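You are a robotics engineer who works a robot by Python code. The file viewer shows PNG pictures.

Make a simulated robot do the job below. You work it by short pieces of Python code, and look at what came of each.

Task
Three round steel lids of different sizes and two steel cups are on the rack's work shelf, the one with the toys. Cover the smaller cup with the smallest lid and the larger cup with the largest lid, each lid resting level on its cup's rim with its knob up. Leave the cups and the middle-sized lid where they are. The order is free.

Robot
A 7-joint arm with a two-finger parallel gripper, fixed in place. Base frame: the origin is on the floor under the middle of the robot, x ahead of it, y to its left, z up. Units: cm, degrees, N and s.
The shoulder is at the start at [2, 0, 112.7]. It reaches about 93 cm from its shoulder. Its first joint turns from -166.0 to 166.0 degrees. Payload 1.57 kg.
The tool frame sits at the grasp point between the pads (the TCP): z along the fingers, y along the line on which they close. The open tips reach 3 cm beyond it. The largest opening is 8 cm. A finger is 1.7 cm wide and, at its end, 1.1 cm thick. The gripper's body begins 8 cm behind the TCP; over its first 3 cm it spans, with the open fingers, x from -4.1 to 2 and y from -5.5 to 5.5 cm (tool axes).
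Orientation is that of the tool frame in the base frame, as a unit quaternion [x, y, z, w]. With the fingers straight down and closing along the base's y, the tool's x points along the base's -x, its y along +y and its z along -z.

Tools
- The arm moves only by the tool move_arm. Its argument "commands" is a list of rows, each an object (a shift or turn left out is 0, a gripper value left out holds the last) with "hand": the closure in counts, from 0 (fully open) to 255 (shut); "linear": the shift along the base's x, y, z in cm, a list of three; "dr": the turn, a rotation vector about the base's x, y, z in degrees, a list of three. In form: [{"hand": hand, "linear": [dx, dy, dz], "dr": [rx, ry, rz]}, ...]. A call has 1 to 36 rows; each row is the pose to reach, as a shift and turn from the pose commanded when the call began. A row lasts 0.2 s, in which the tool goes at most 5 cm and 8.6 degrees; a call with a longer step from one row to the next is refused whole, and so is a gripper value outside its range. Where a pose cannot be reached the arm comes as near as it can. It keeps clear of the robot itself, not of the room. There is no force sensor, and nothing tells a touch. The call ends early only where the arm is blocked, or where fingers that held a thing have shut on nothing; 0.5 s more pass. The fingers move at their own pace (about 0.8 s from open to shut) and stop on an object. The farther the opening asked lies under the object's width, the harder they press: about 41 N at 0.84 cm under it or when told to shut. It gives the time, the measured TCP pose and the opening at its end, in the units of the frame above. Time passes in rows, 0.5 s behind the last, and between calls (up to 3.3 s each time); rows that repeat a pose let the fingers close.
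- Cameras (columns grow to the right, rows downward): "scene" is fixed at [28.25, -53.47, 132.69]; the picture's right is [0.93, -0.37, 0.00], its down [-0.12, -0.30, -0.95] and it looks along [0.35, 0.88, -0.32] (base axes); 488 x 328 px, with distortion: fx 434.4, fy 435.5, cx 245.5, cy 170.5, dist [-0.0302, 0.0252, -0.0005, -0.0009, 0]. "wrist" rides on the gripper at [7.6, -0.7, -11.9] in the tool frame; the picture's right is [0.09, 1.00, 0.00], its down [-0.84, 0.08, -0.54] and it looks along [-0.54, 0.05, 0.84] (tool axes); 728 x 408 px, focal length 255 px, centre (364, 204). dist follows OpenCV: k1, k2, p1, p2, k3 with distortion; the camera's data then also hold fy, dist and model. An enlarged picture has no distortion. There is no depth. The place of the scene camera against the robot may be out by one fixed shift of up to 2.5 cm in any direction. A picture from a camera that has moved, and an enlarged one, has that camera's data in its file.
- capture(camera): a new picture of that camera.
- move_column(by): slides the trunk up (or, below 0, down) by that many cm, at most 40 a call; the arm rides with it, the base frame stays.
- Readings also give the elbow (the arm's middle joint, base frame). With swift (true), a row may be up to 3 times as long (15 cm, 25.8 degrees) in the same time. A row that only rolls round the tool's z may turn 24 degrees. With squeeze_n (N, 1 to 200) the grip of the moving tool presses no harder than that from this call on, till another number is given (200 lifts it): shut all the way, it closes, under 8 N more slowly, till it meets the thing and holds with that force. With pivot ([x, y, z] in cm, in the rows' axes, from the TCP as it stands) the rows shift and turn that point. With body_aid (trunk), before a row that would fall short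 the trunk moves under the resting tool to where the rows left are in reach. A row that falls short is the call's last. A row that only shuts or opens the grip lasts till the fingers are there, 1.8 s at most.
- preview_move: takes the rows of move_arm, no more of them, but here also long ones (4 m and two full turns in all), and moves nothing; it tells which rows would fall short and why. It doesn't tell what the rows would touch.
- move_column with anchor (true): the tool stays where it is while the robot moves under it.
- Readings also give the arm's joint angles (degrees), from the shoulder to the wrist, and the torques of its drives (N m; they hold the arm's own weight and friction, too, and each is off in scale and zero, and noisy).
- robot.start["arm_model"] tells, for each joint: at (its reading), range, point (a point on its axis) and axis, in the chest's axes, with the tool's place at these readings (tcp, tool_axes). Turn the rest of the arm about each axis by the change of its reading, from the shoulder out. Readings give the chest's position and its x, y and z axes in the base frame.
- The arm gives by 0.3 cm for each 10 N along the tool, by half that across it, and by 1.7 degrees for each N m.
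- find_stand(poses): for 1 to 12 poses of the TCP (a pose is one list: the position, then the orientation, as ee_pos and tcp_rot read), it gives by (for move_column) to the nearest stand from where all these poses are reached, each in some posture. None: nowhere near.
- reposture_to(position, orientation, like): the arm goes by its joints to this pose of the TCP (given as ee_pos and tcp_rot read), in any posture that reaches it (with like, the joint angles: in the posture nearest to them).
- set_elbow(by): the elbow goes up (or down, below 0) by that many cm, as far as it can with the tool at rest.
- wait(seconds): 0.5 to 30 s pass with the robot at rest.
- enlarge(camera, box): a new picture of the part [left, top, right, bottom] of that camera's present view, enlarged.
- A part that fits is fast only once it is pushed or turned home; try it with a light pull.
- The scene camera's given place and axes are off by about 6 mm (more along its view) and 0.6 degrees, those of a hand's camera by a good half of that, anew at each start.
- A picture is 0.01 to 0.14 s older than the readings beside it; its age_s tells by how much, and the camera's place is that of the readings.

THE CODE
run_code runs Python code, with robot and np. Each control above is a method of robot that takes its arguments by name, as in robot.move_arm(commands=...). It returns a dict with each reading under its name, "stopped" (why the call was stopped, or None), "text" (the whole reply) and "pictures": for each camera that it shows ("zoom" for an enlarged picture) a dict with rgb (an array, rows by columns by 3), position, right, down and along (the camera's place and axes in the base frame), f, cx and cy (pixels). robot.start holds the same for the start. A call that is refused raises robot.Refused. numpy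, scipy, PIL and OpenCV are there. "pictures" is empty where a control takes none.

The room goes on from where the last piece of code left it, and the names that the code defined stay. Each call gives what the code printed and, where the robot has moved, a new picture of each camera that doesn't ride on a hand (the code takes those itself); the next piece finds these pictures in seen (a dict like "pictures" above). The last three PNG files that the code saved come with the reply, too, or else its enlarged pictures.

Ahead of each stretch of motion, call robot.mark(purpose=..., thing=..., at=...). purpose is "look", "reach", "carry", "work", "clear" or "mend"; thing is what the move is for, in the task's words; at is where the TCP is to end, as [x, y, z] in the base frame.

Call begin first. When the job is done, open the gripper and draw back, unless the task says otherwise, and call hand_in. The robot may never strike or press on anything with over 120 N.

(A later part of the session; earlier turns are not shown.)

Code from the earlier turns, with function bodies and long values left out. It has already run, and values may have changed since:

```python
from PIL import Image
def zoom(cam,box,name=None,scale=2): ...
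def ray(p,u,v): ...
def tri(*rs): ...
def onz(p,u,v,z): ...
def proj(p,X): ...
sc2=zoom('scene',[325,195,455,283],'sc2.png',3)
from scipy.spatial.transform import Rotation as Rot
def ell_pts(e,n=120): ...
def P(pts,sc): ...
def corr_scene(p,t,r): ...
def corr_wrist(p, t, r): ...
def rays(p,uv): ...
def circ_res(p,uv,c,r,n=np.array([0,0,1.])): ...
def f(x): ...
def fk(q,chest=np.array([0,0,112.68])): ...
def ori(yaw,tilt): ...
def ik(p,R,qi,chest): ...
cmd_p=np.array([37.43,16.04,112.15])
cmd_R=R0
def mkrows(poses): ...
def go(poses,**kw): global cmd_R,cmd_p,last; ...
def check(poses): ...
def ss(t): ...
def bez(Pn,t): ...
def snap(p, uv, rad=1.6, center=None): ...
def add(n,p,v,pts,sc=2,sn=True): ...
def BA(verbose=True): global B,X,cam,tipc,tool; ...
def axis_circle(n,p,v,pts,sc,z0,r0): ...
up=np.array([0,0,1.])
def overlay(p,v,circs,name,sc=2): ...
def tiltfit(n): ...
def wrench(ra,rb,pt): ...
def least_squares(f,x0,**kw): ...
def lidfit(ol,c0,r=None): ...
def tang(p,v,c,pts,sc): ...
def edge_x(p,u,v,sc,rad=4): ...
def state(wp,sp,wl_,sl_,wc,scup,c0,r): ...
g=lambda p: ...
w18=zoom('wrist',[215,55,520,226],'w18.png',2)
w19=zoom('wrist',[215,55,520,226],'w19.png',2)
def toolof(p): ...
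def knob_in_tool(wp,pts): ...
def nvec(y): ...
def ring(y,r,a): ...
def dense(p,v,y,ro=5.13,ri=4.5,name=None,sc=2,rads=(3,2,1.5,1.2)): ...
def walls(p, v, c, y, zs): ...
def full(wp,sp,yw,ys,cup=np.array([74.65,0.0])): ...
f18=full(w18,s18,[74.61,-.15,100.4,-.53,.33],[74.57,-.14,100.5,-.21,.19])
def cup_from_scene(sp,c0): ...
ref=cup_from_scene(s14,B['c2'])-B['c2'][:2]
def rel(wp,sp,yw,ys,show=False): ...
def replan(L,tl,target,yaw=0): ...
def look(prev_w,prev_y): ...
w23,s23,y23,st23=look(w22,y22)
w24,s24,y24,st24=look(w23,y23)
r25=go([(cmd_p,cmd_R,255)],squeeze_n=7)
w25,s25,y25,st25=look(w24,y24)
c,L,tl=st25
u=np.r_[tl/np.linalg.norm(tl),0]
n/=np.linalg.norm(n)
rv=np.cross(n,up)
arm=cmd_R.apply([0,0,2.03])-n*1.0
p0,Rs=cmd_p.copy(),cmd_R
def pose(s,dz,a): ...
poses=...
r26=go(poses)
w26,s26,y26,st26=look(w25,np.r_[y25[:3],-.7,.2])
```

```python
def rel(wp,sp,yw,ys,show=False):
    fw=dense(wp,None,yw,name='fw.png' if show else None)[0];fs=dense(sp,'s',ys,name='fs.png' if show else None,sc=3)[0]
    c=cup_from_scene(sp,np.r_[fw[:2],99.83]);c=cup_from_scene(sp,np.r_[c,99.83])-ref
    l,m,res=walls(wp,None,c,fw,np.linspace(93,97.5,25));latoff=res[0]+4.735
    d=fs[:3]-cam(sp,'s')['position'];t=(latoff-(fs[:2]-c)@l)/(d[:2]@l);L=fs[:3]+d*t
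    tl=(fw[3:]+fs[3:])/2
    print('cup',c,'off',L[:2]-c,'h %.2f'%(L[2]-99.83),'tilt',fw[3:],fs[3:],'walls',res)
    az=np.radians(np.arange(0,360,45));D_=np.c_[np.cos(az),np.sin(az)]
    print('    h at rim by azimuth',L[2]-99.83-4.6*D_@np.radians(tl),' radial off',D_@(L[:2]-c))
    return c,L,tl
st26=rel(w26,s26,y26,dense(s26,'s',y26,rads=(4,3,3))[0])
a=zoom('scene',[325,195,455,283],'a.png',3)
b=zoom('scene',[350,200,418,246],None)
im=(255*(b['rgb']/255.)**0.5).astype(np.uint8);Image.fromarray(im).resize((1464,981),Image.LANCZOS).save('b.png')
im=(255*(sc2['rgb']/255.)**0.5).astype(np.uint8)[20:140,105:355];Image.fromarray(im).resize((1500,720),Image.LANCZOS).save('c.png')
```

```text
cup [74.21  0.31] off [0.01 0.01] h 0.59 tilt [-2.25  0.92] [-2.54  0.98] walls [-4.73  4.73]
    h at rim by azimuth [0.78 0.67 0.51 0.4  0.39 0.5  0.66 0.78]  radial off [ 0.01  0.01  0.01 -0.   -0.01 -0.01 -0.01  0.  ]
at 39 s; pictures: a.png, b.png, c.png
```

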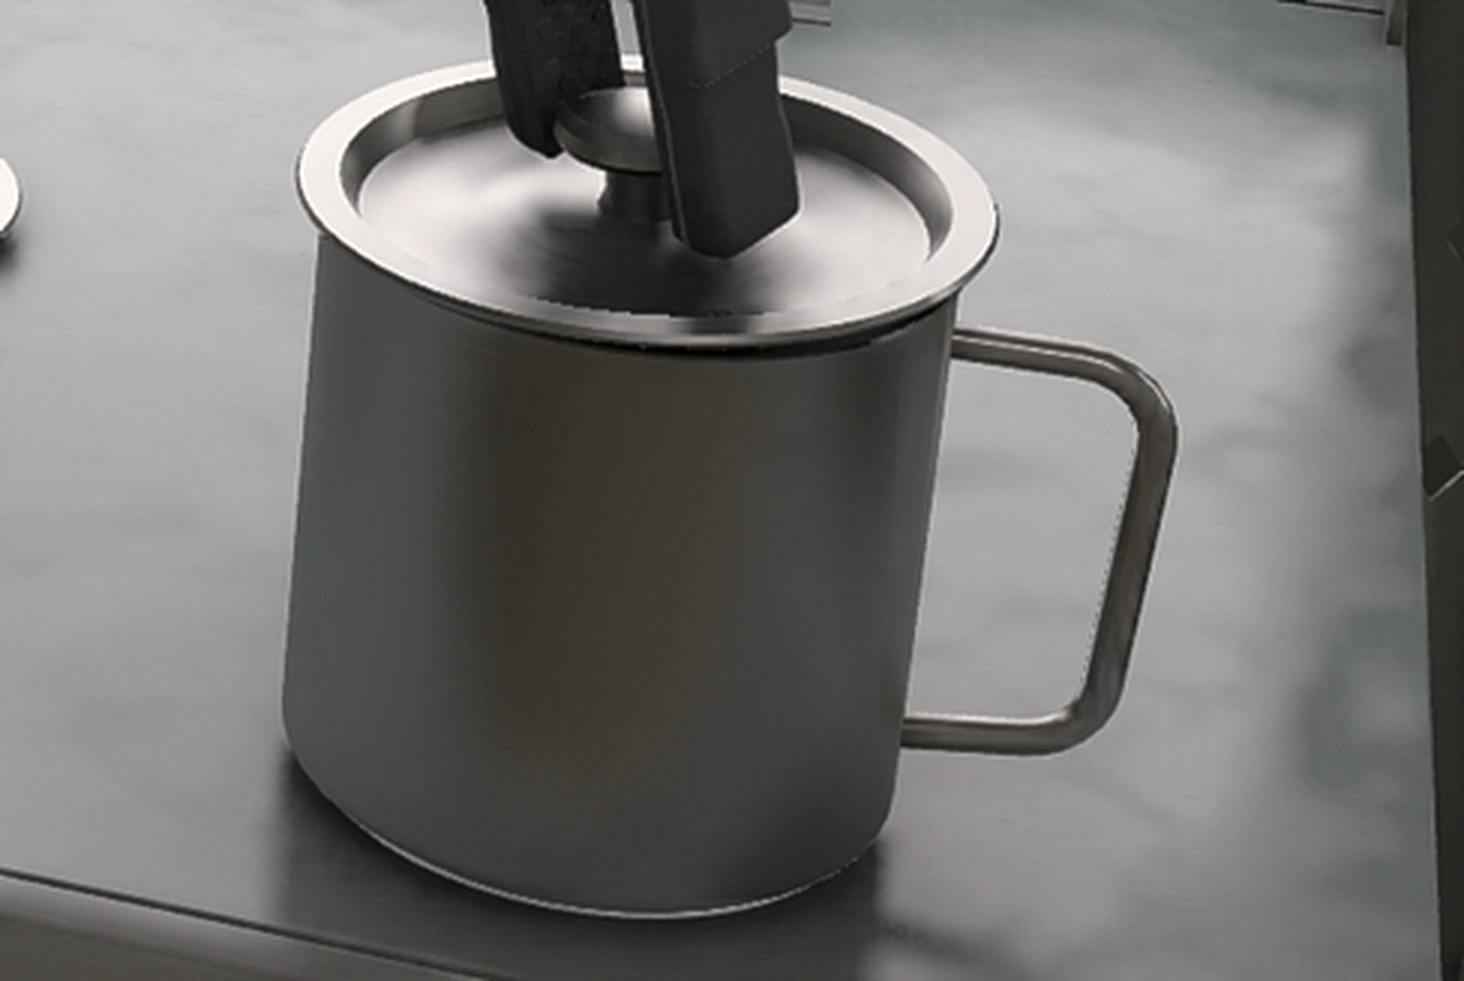

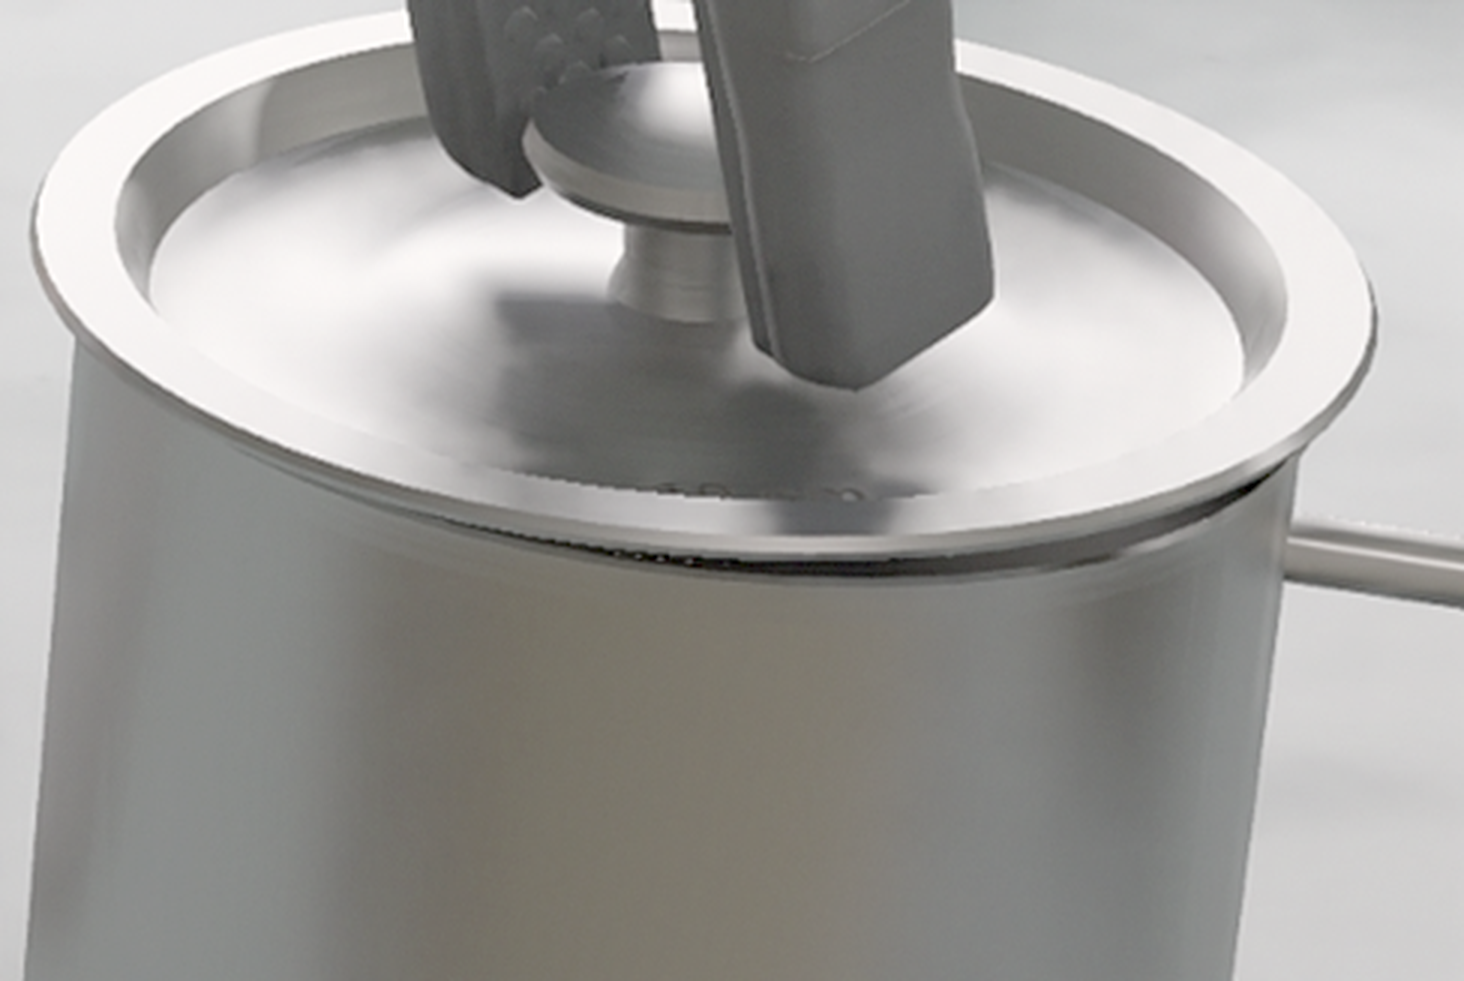

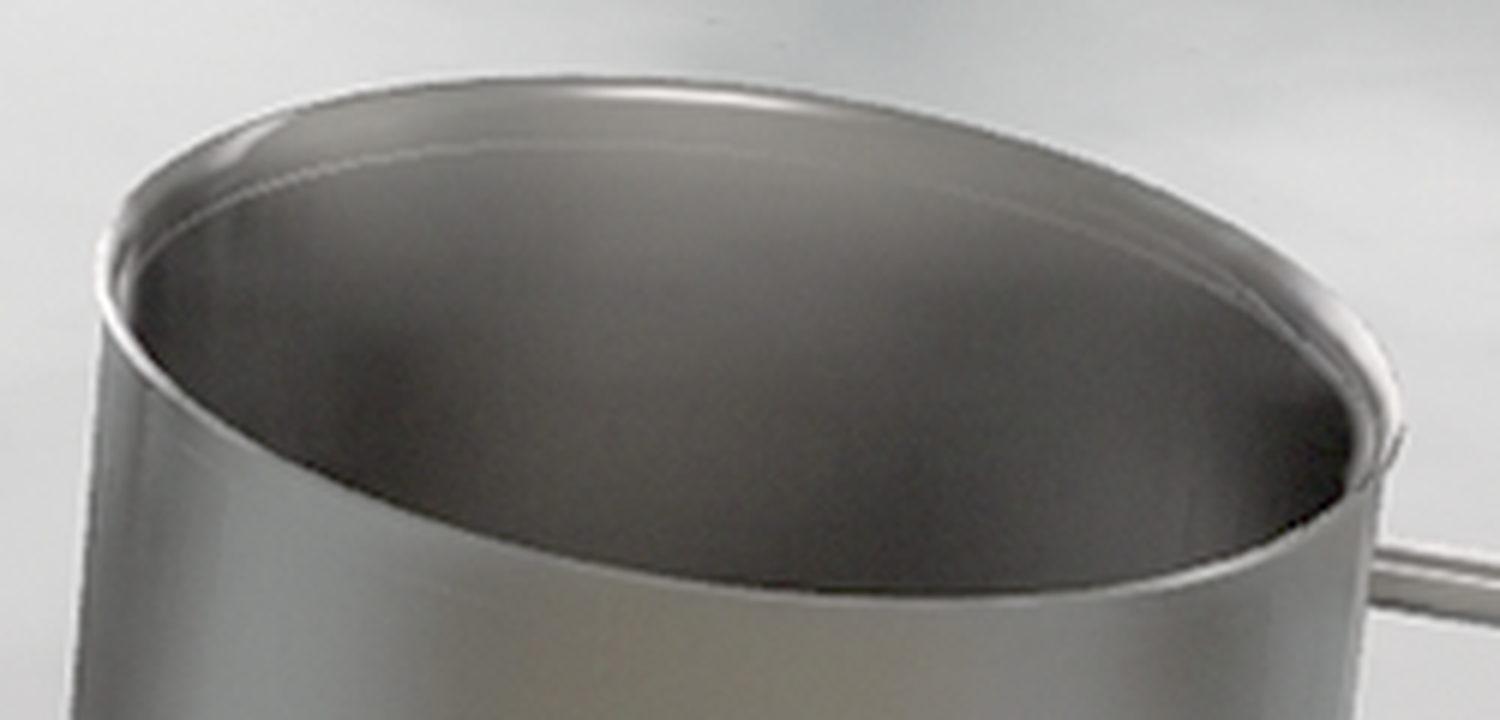

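```python
c,L,tl=st26
u=np.r_[tl/np.linalg.norm(tl),0]
n=np.r_[np.radians(tl),1];n/=np.linalg.norm(n);rv=np.cross(n,up)
arm=cmd_R.apply([0,0,2.03])-n*1.0;p0,Rs=cmd_p.copy(),cmd_R
u=np.array([-1.,0.05,0])
poses=[pose(0.04,-.1,.2)[:2]+(255,),pose(.12,-.35,.5),pose(.22,-.65,.8),pose(.28,-.85,1),pose(.30,-.92,1)]
robot.mark(purpose='work',thing='largest lid',at=[float(v) for v in poses[-1][0]])
r27=go(poses,squeeze_n=40)
print(wrench(r25,r27,B['c2'][:3]))
w27,s27,y27,st27=look(w26,np.r_[y26[:3],-1.2,.5])
```

```text
time: 40.7
ee_pos: [73.42, 0.16, 103.33]
tcp_rot: [-0.034, 0.984, 0.048, 0.171]
opening: 2.54
joint angles: [1.5, 51.1, -1.5, 38.6, 8.4, 71.3, -7.6]
joint torques: [1.07, -5.17, -0.3, 1.68, -0.36, 2.03, 0.17]
elbow: [32.18, -0.74, 120.64]
joints allow a turn about the tool's z of: [190.0, -170.0]
trunk travel left (down, up): [-18.7, 29.3]
chest position: [-0.12, -0.02, 100.74]
chest axes: [[1.0, 0.0, 0.0013], [0.0, 1.0, -0.0001], [-0.0013, 0.0001, 1.0]]
stopped None cmd [ 73.41   0.05 102.  ] rot err [-0.59 -1.53  0.07]
(array([ 4.99,  0.9 , 17.66]), array([ 0.34, -0.09,  0.37,  0.23,  0.33, -0.18,  0.05]))
cup [74.05  0.27] off [0.   0.02] h 0.59 tilt [-2.29  1.02] [-2.65  0.92] walls [-4.72  4.74]
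    h at rim by azimuth [0.78 0.67 0.51 0.39 0.39 0.5  0.66 0.78]  radial off [ 0.    0.01  0.02  0.01 -0.   -0.01 -0.02 -0.01]
at 41 s; pictures: scene, fw.png, fs.png
```

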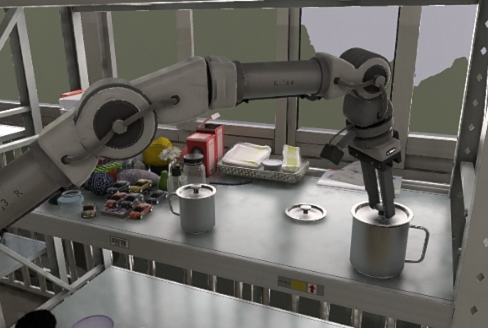

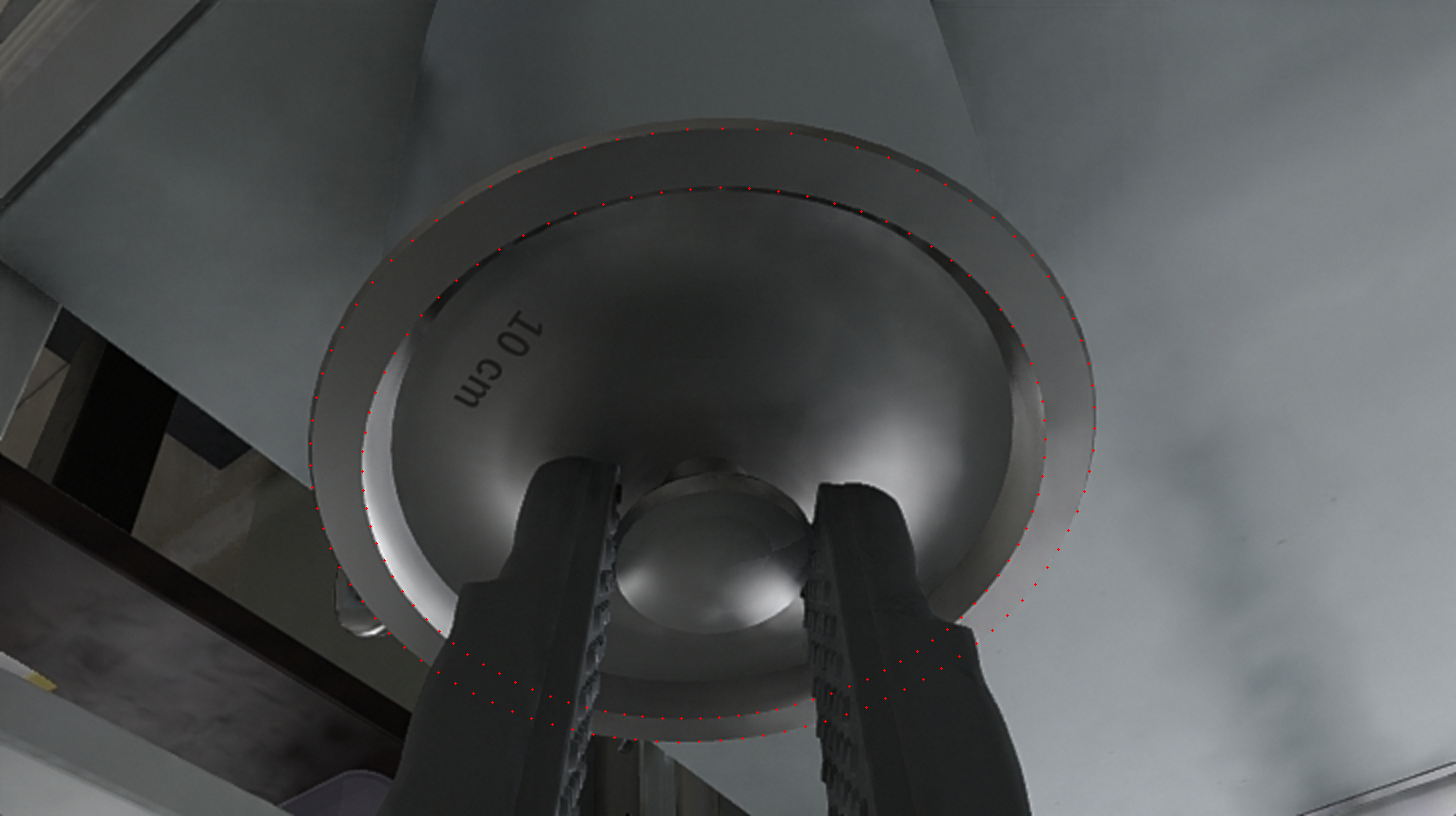

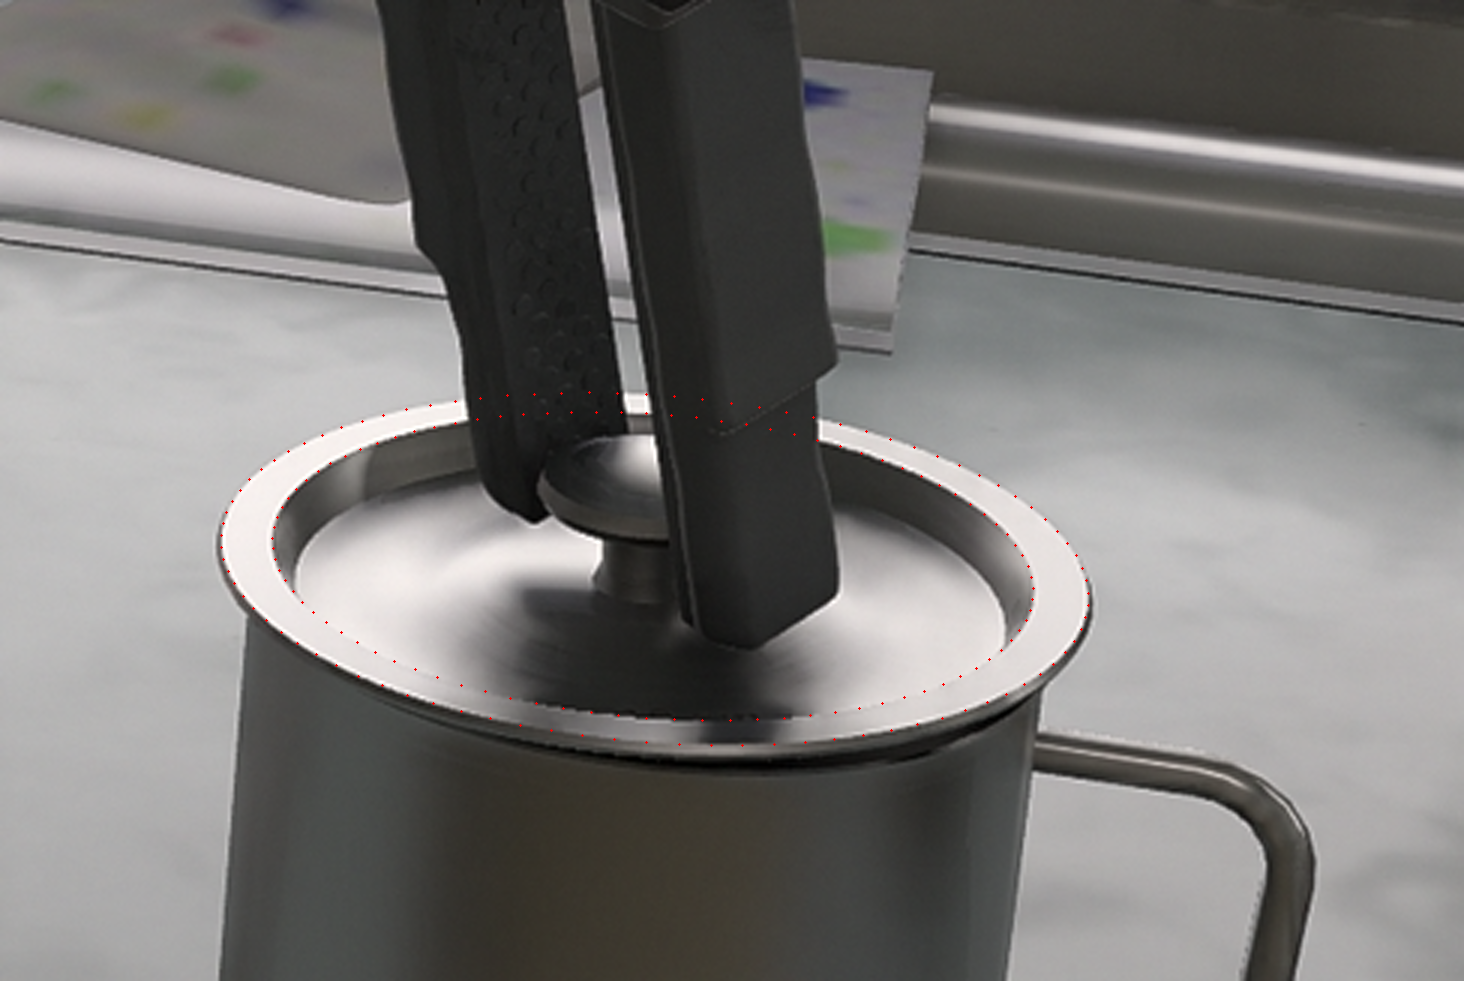

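```python
p0,Rs=cmd_p.copy(),cmd_R;tgt=np.array([73.36,0.14,103.18]);rv=np.radians([-0.45,-1.5,0])
robot.mark(purpose='clear',thing='largest lid',at=[float(v) for v in tgt])
poses=[(p0+(tgt-p0)*a,Rot.from_rotvec(rv*a)*Rs,h) for a,h in[(.35,None),(.72,None),(.92,None),(.98,None),(1,160),(1.01,130)]]
r28=go(poses)
w28,s28,y28,st28=look(w27,y27)
```

```text
time: 42.5
ee_pos: [73.46, 0.2, 103.33]
tcp_rot: [-0.037, 0.983, 0.047, 0.171]
opening: 3.87
joint angles: [1.4, 50.6, -1.5, 39.2, 8.3, 71.0, -7.7]
joint torques: [1.21, -15.36, -0.48, -5.9, -0.18, -0.13, 0.11]
elbow: [32.2, -1.01, 120.77]
joints allow a turn about the tool's z of: [190.0, -170.0]
trunk travel left (down, up): [-18.7, 29.3]
chest position: [-0.03, -0.0, 100.71]
chest axes: [[1.0, 0.0, 0.0002], [0.0, 1.0, -0.0001], [-0.0002, 0.0001, 1.0]]
stopped None cmd [ 73.36   0.14 103.19] rot err [-0.3  -0.05  0.4 ]
cup [73.99  0.01] off [ 0.08 -0.17] h 0.75 tilt [-3.65  0.47] [-2.7  -0.63] walls [-4.92  4.82]
    h at rim by azimuth [1.   0.93 0.75 0.57 0.49 0.56 0.74 0.92]  radial off [ 0.08 -0.07 -0.17 -0.18 -0.08  0.07  0.17  0.18]
at 43 s; pictures: scene, fw.png, fs.png
```

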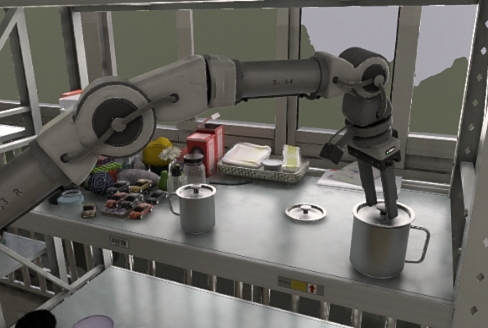

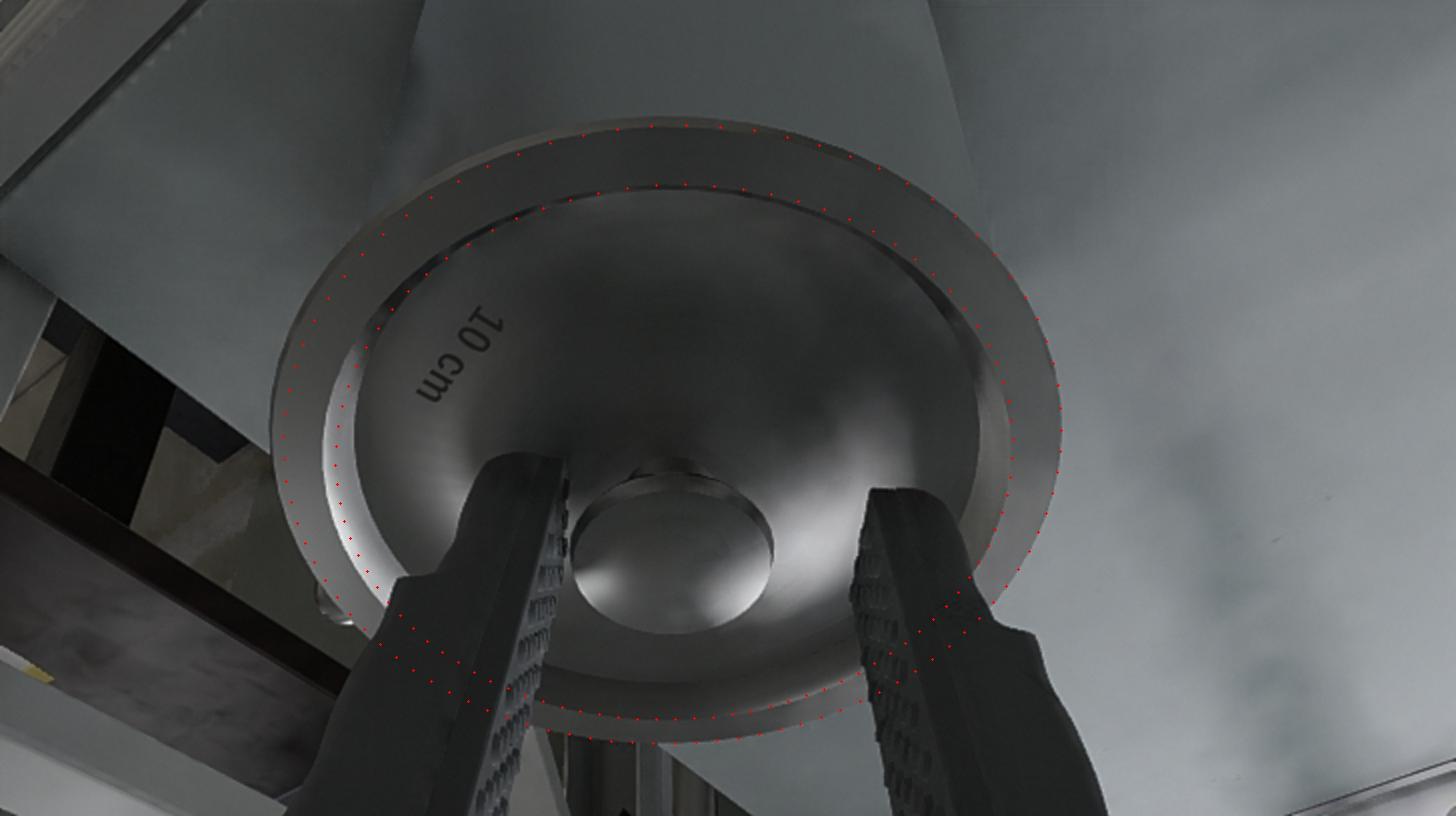

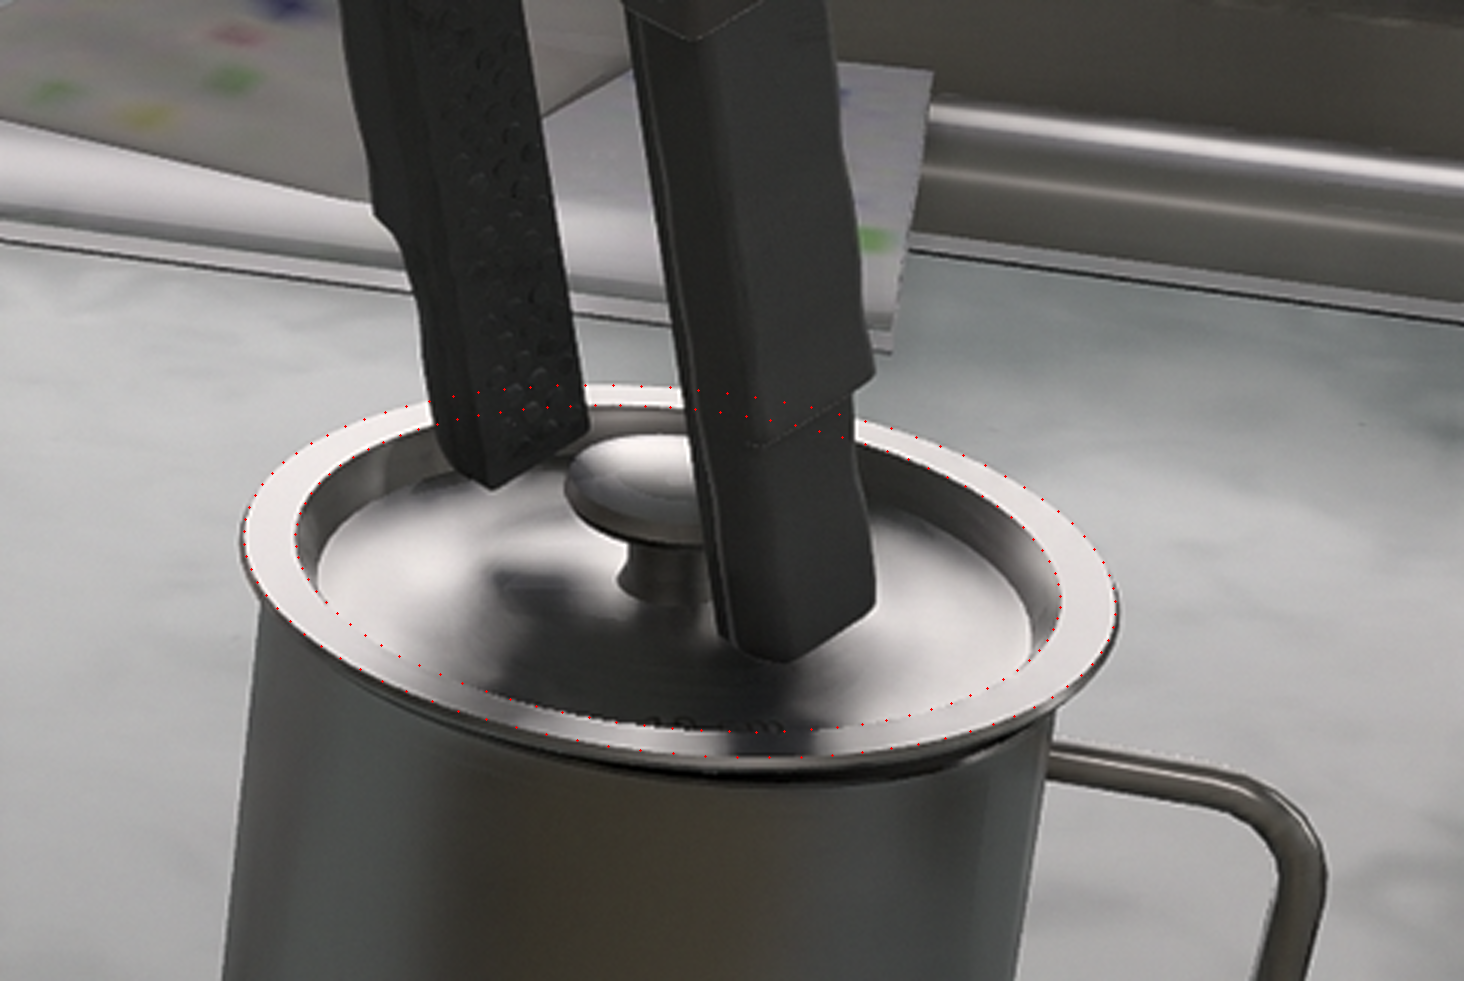

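```python
p0=cmd_p.copy()
robot.mark(purpose='mend',thing='largest lid',at=[float(v) for v in p0+0.5*up])
r29=go([(p0+0.1*up,cmd_R,145),(p0+0.3*up,cmd_R,157),(p0+0.5*up,cmd_R,157)])
print(wrench(r25,r29,B['c2'][:3]))
w29=zoom('wrist',[215,55,520,226],'w29.png');s29=zoom('scene',[335,172,440,242],'s29.png',3)
```

```text
time: 43.9
ee_pos: [73.24, 0.09, 103.75]
tcp_rot: [-0.032, 0.983, 0.052, 0.171]
opening: 3.08
joint angles: [1.7, 50.4, -1.3, 38.8, 8.6, 71.7, -7.4]
joint torques: [0.11, -18.46, 0.09, -6.71, 0.08, -0.55, 0.03]
elbow: [31.79, -0.84, 120.73]
joints allow a turn about the tool's z of: [190.0, -170.0]
trunk travel left (down, up): [-18.7, 29.3]
chest position: [-0.02, -0.01, 100.71]
chest axes: [[1.0, 0.0, 0.0001], [0.0, 1.0, 0.0], [-0.0001, 0.0, 1.0]]
stopped None cmd [ 73.36   0.14 103.69] rot err [ 0.36 -0.   -0.07]
(array([ 1.19, -0.01, -0.42]), array([ 0.05, -0.17,  0.07,  0.35,  0.04, -0.28, -0.04]))
at 44 s; pictures: scene, w29.png, s29.png
```

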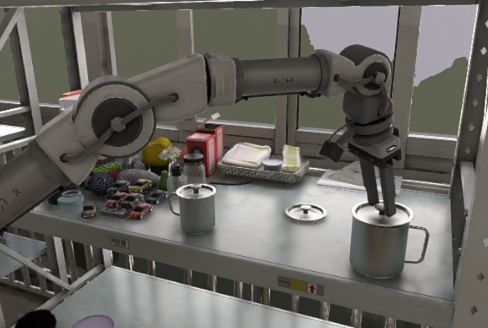

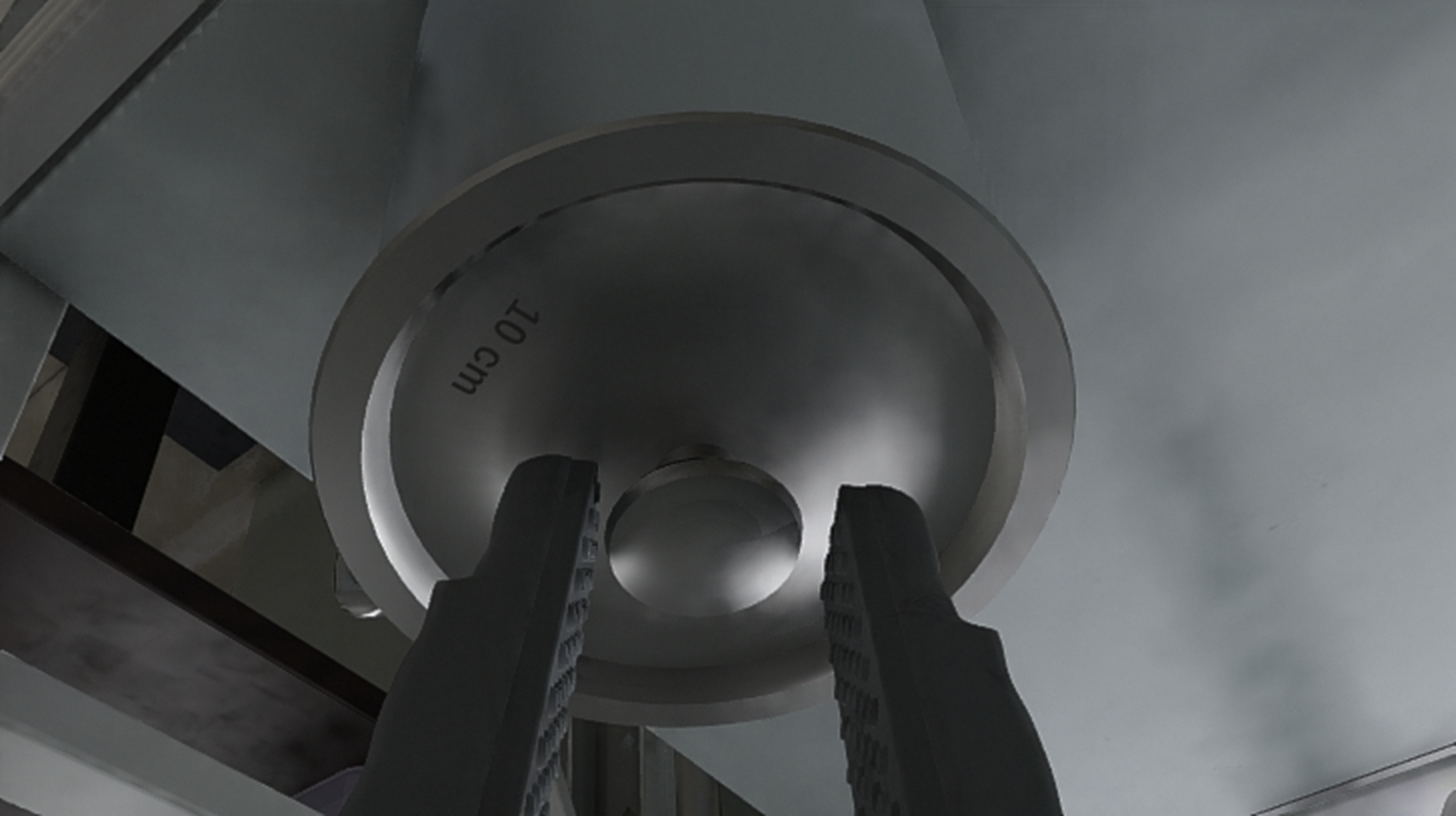

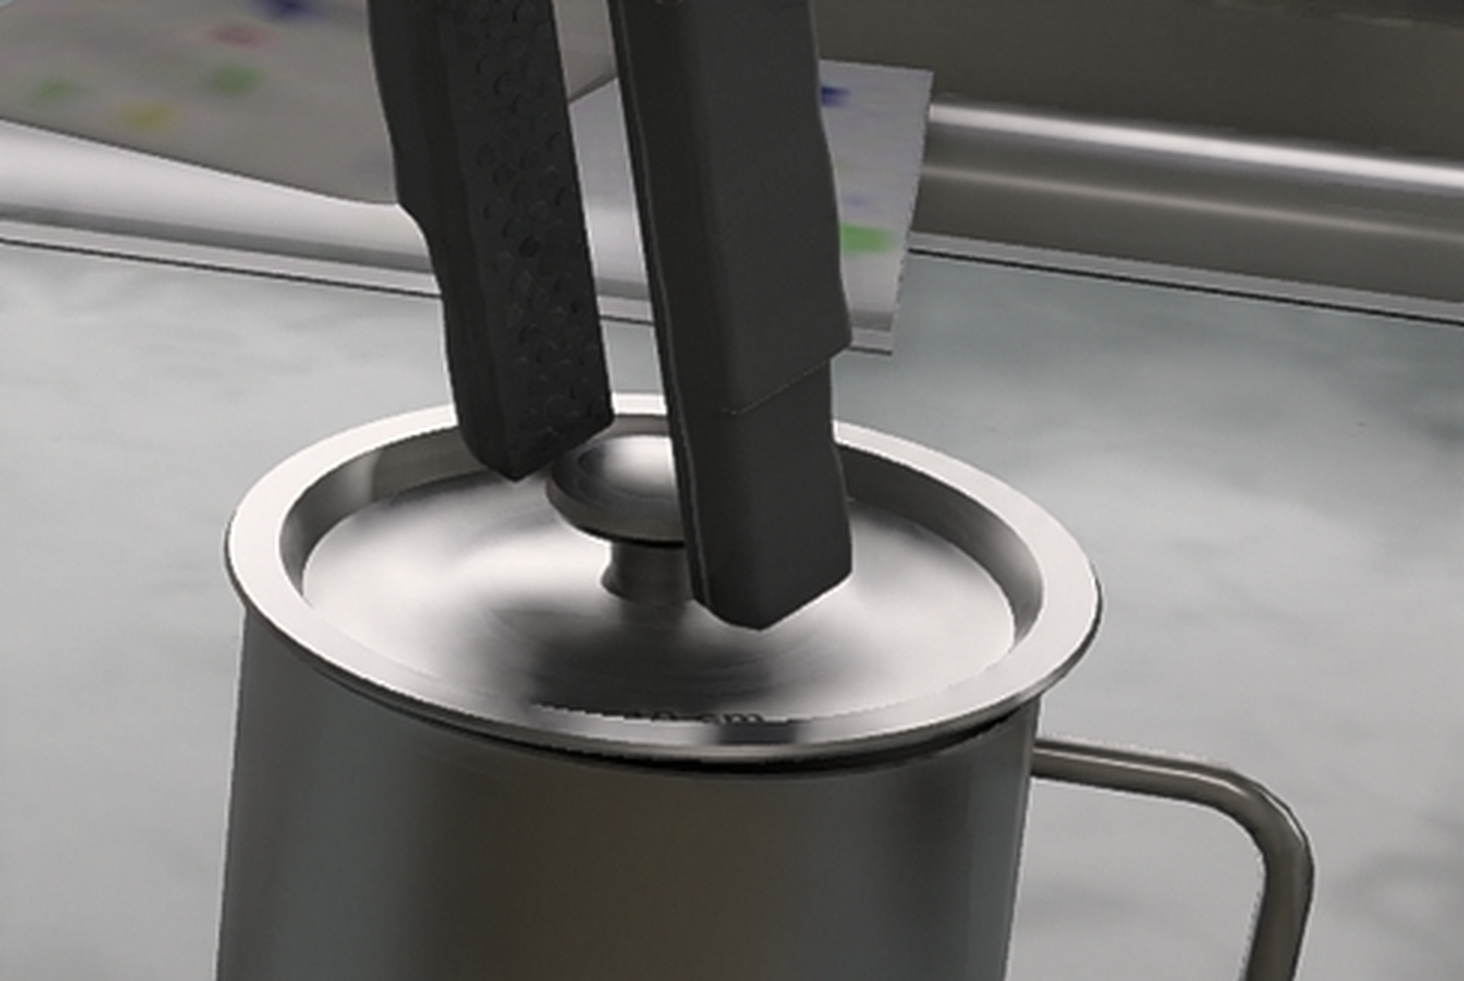

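```python
y0=lidfit([(w29,None,[(313,440),(345,315),(430,213),(560,145),(705,122),(850,145),(960,205),(1040,295),(1072,410),(1045,530),(985,610),(790,714),(680,726),(590,720),(400,627),(335,540)],2)],[74.1,.2,100.4,5.13],5.13)[0]
y29=dense(w29,None,y0,rads=(5,4,3))[0]
st29=rel(w29,s29,y29,dense(s29,'s',y29,rads=(4,3,3))[0],True)
t,Rm=toolof(w29);print('knob in tool',Rm.T@(y29[:3]+nvec(y29)-t))
for nm,wp,y,op in[(19,w19,dense(w19,None,[74.99,-.36,100.57,-3,2.93])[0],4.04),(18,w18,f18[0],2.52),(23,w23,y23,2.59),(24,w24,y24,3.77),(26,w26,y26,2.58),(27,w27,y27,2.54),(29,w29,y29,3.08)]:
    t,Rm=toolof(wp);print(nm,'tip corners above flange plane',np.array([(t+Rm@[.83,sy*(op/2+e),2.95]-y[:3])@nvec(y) for sy in(-1,1) for e in(0,1.1)]))
```

```text
cup [73.98  0.22] off [ 0.09 -0.07] h 0.62 tilt [-2.59  1.15] [-2.97  1.08] walls [-4.82  4.72]
    h at rim by azimuth [0.85 0.72 0.53 0.4  0.4  0.53 0.71 0.84]  radial off [ 0.09  0.01 -0.07 -0.11 -0.09 -0.01  0.07  0.11]
knob in tool [ 0.01 -0.11  2.38]
19 tip corners above flange plane [-0.34 -0.42 -0.05  0.02]
18 tip corners above flange plane [-0.29 -0.3  -0.26 -0.25]
23 tip corners above flange plane [-0.32 -0.39 -0.18 -0.12]
24 tip corners above flange plane [-0.35 -0.43 -0.07  0.01]
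26 tip corners above flange plane [-0.34 -0.44 -0.11 -0.01]
27 tip corners above flange plane [-0.37 -0.48 -0.1   0.01]
29 tip corners above flange plane [ 0.05 -0.08  0.41  0.53]
at 44 s; pictures: fw.png, fs.png
```

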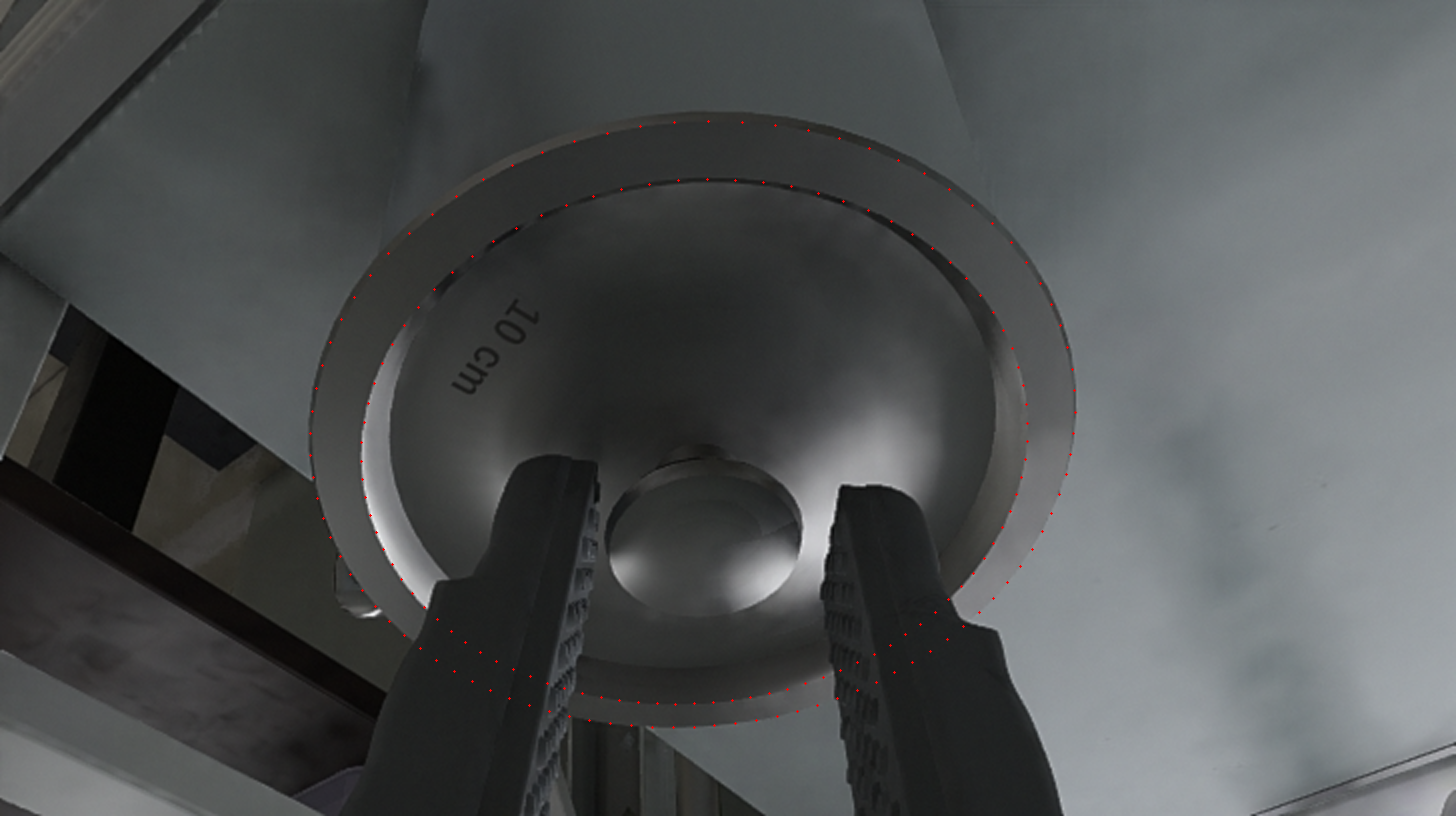

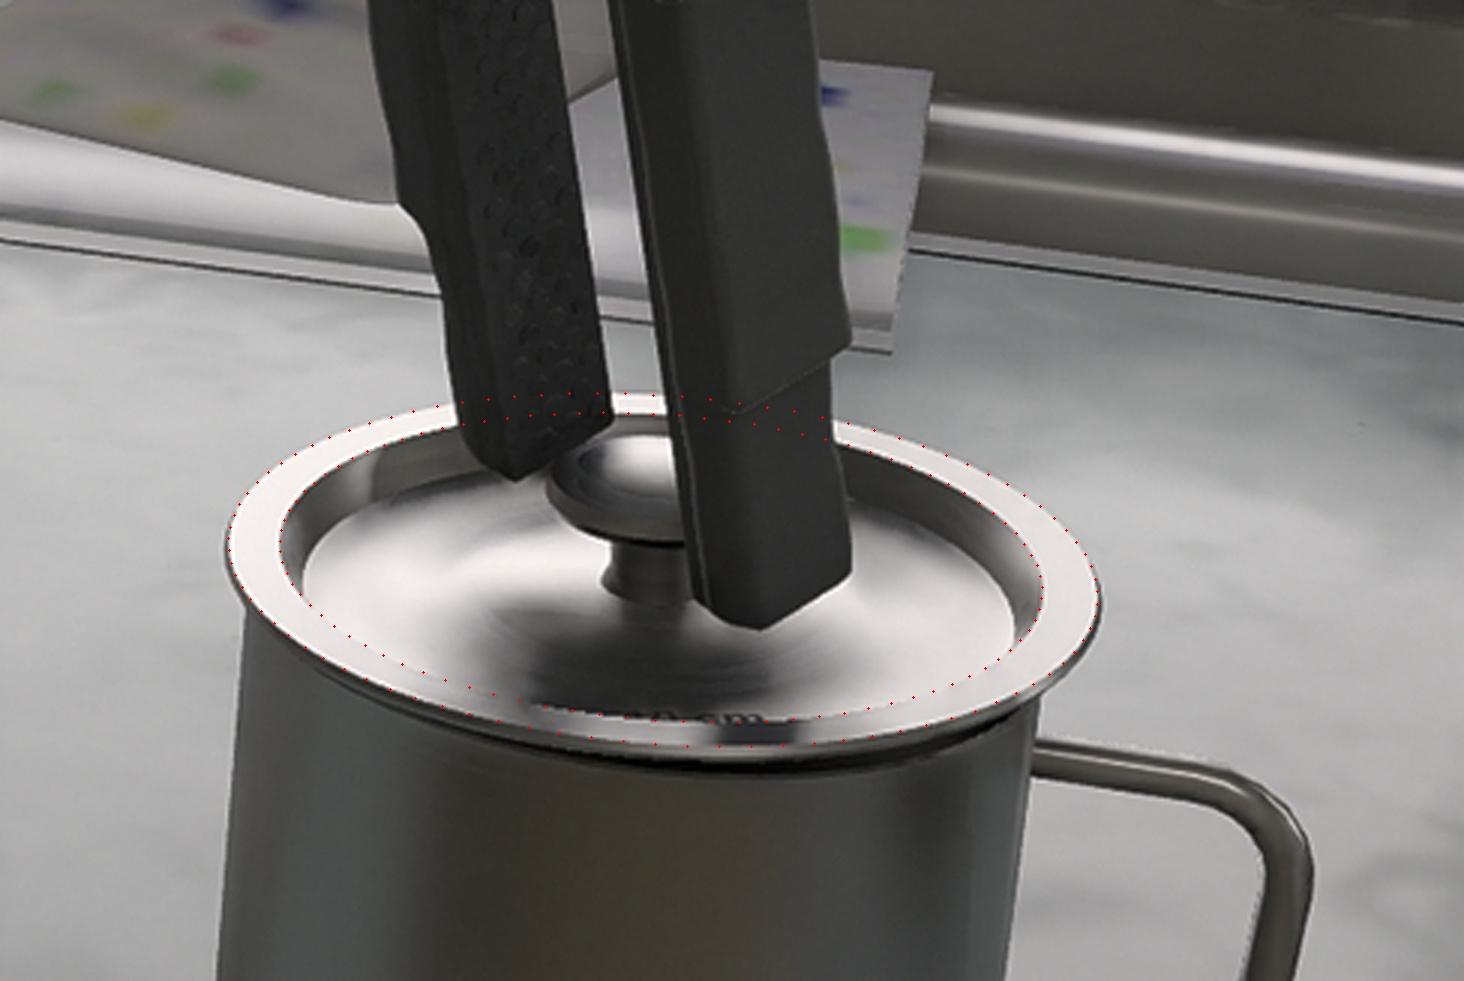

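```python
c,L,tl=st29
robot.mark(purpose='mend',thing='largest lid',at=[float(v) for v in cmd_p+[0.2,-0.2,-0.3]])
r30=go([(cmd_p,cmd_R,255)],squeeze_n=10)
w30,s30,y30,st30=look(w29,y29)
c,L,tl=st30
assert 2.4<r30['opening']<2.7 and 2<np.hypot(*tl)<4
u=np.array([np.cos(np.radians(-10)),np.sin(np.radians(-10)),0])
n=np.r_[np.radians(tl),1];n/=np.linalg.norm(n)
Rf=Rot.from_rotvec(np.cross(up,u)*np.radians(3.6))*Rot.from_euler('z',24,degrees=True)*Rot.from_rotvec(np.cross(n,up))
arm=cmd_R.apply([0,0,2.38])-n*1.0;p0,Rs=cmd_p.copy(),cmd_R
dxy=np.r_[c-L[:2],0]-0.2*u
def pose(a,dz):
    Ra=Rot.from_rotvec(Rf.as_rotvec()*a);return p0+arm+dxy*a+up*dz-Ra.apply(arm),Ra*Rs,None
poses=[pose(0,.35),pose(.15,.5),pose(.42,.5),pose(.7,.5),pose(.92,.42),pose(1,.25),pose(1,.12)]
print(robot.preview_move(commands=mkrows(poses))['text'])
r31=go(poses)
print(wrench(r30,r31,B['c2'][:3]))
w31,s31,y31,st31=look(w30,np.r_[y30[:3],3.6*u[:2]])
```

```text
time: 44.6
ee_pos: [73.24, 0.08, 103.74]
tcp_rot: [-0.032, 0.983, 0.052, 0.171]
opening: 2.57
joint angles: [1.7, 50.4, -1.3, 38.9, 8.6, 71.7, -7.4]
joint torques: [0.05, -18.09, 0.03, -7.16, 0.08, -0.46, 0.07]
elbow: [31.79, -0.84, 120.73]
joints allow a turn about the tool's z of: [190.0, -170.0]
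trunk travel left (down, up): [-18.7, 29.3]
chest position: [-0.01, -0.01, 100.71]
chest axes: [[1.0, 0.0, 0.0], [0.0, 1.0, 0.0], [0.0, 0.0, 1.0]]
stopped None cmd [ 73.36   0.14 103.69] rot err [ 0.36 -0.   -0.07]
cup [73.99  0.32] off [ 0.08 -0.07] h 0.63 tilt [-2.57  1.27] [-2.95  1.24] walls [-4.82  4.74]
    h at rim by azimuth [0.85 0.72 0.53 0.4  0.41 0.54 0.73 0.86]  radial off [ 0.08  0.01 -0.07 -0.11 -0.08 -0.01  0.07  0.11]
would fall short: row 4, 5, 6, 7 (row 4: the arm is stretched; short by 0.2 cm and 6.0 degrees; the last pose is in reach with the trunk moved by 10.0 cm; with body_aid the robot looks for a place from which the rows are in reach)
time: 45.9
ee_pos: [73.32, -0.07, 104.11]
tcp_rot: [-0.13, 0.979, 0.073, 0.138]
opening: 2.57
joint angles: [4.1, 64.3, 5.4, 10.2, 6.3, 91.3, -16.6]
joint torques: [0.35, -19.31, 0.21, -6.44, 0.15, -0.51, 0.04]
elbow: [35.91, -2.24, 113.42]
out of reach, approached as far as the arm can: row 4 (row 4: the arm is stretched; short by 0.2 cm and 5.0 degrees)
joints allow a turn about the tool's z of: [190.0, -150.0]
trunk travel left (down, up): [-18.7, 29.3]
chest position: [-0.0, -0.01, 100.66]
chest axes: [[1.0, 0.0, -0.0001], [0.0, 1.0, 0.0], [0.0001, 0.0, 1.0]]
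stopped None cmd [ 73.63  -0.11 103.86] rot err [ -1.32  -3.23 -12.36]
(array([ 1.87,  0.2 , -1.12]), array([ 0.15, -0.42,  0.19,  0.91,  0.08, -0.45, -0.04]))
cup [73.98  0.32] off [-0.11  0.12] h 1.02 tilt [0.38 0.45] [-0.08  0.24] walls [-4.58  4.83]
    h at rim by azimuth [1.01 0.99 0.99 1.01 1.03 1.05 1.05 1.03]  radial off [-0.11  0.01  0.12  0.16  0.11 -0.01 -0.12 -0.16]
at 46 s; pictures: scene, fw.png, fs.png
```

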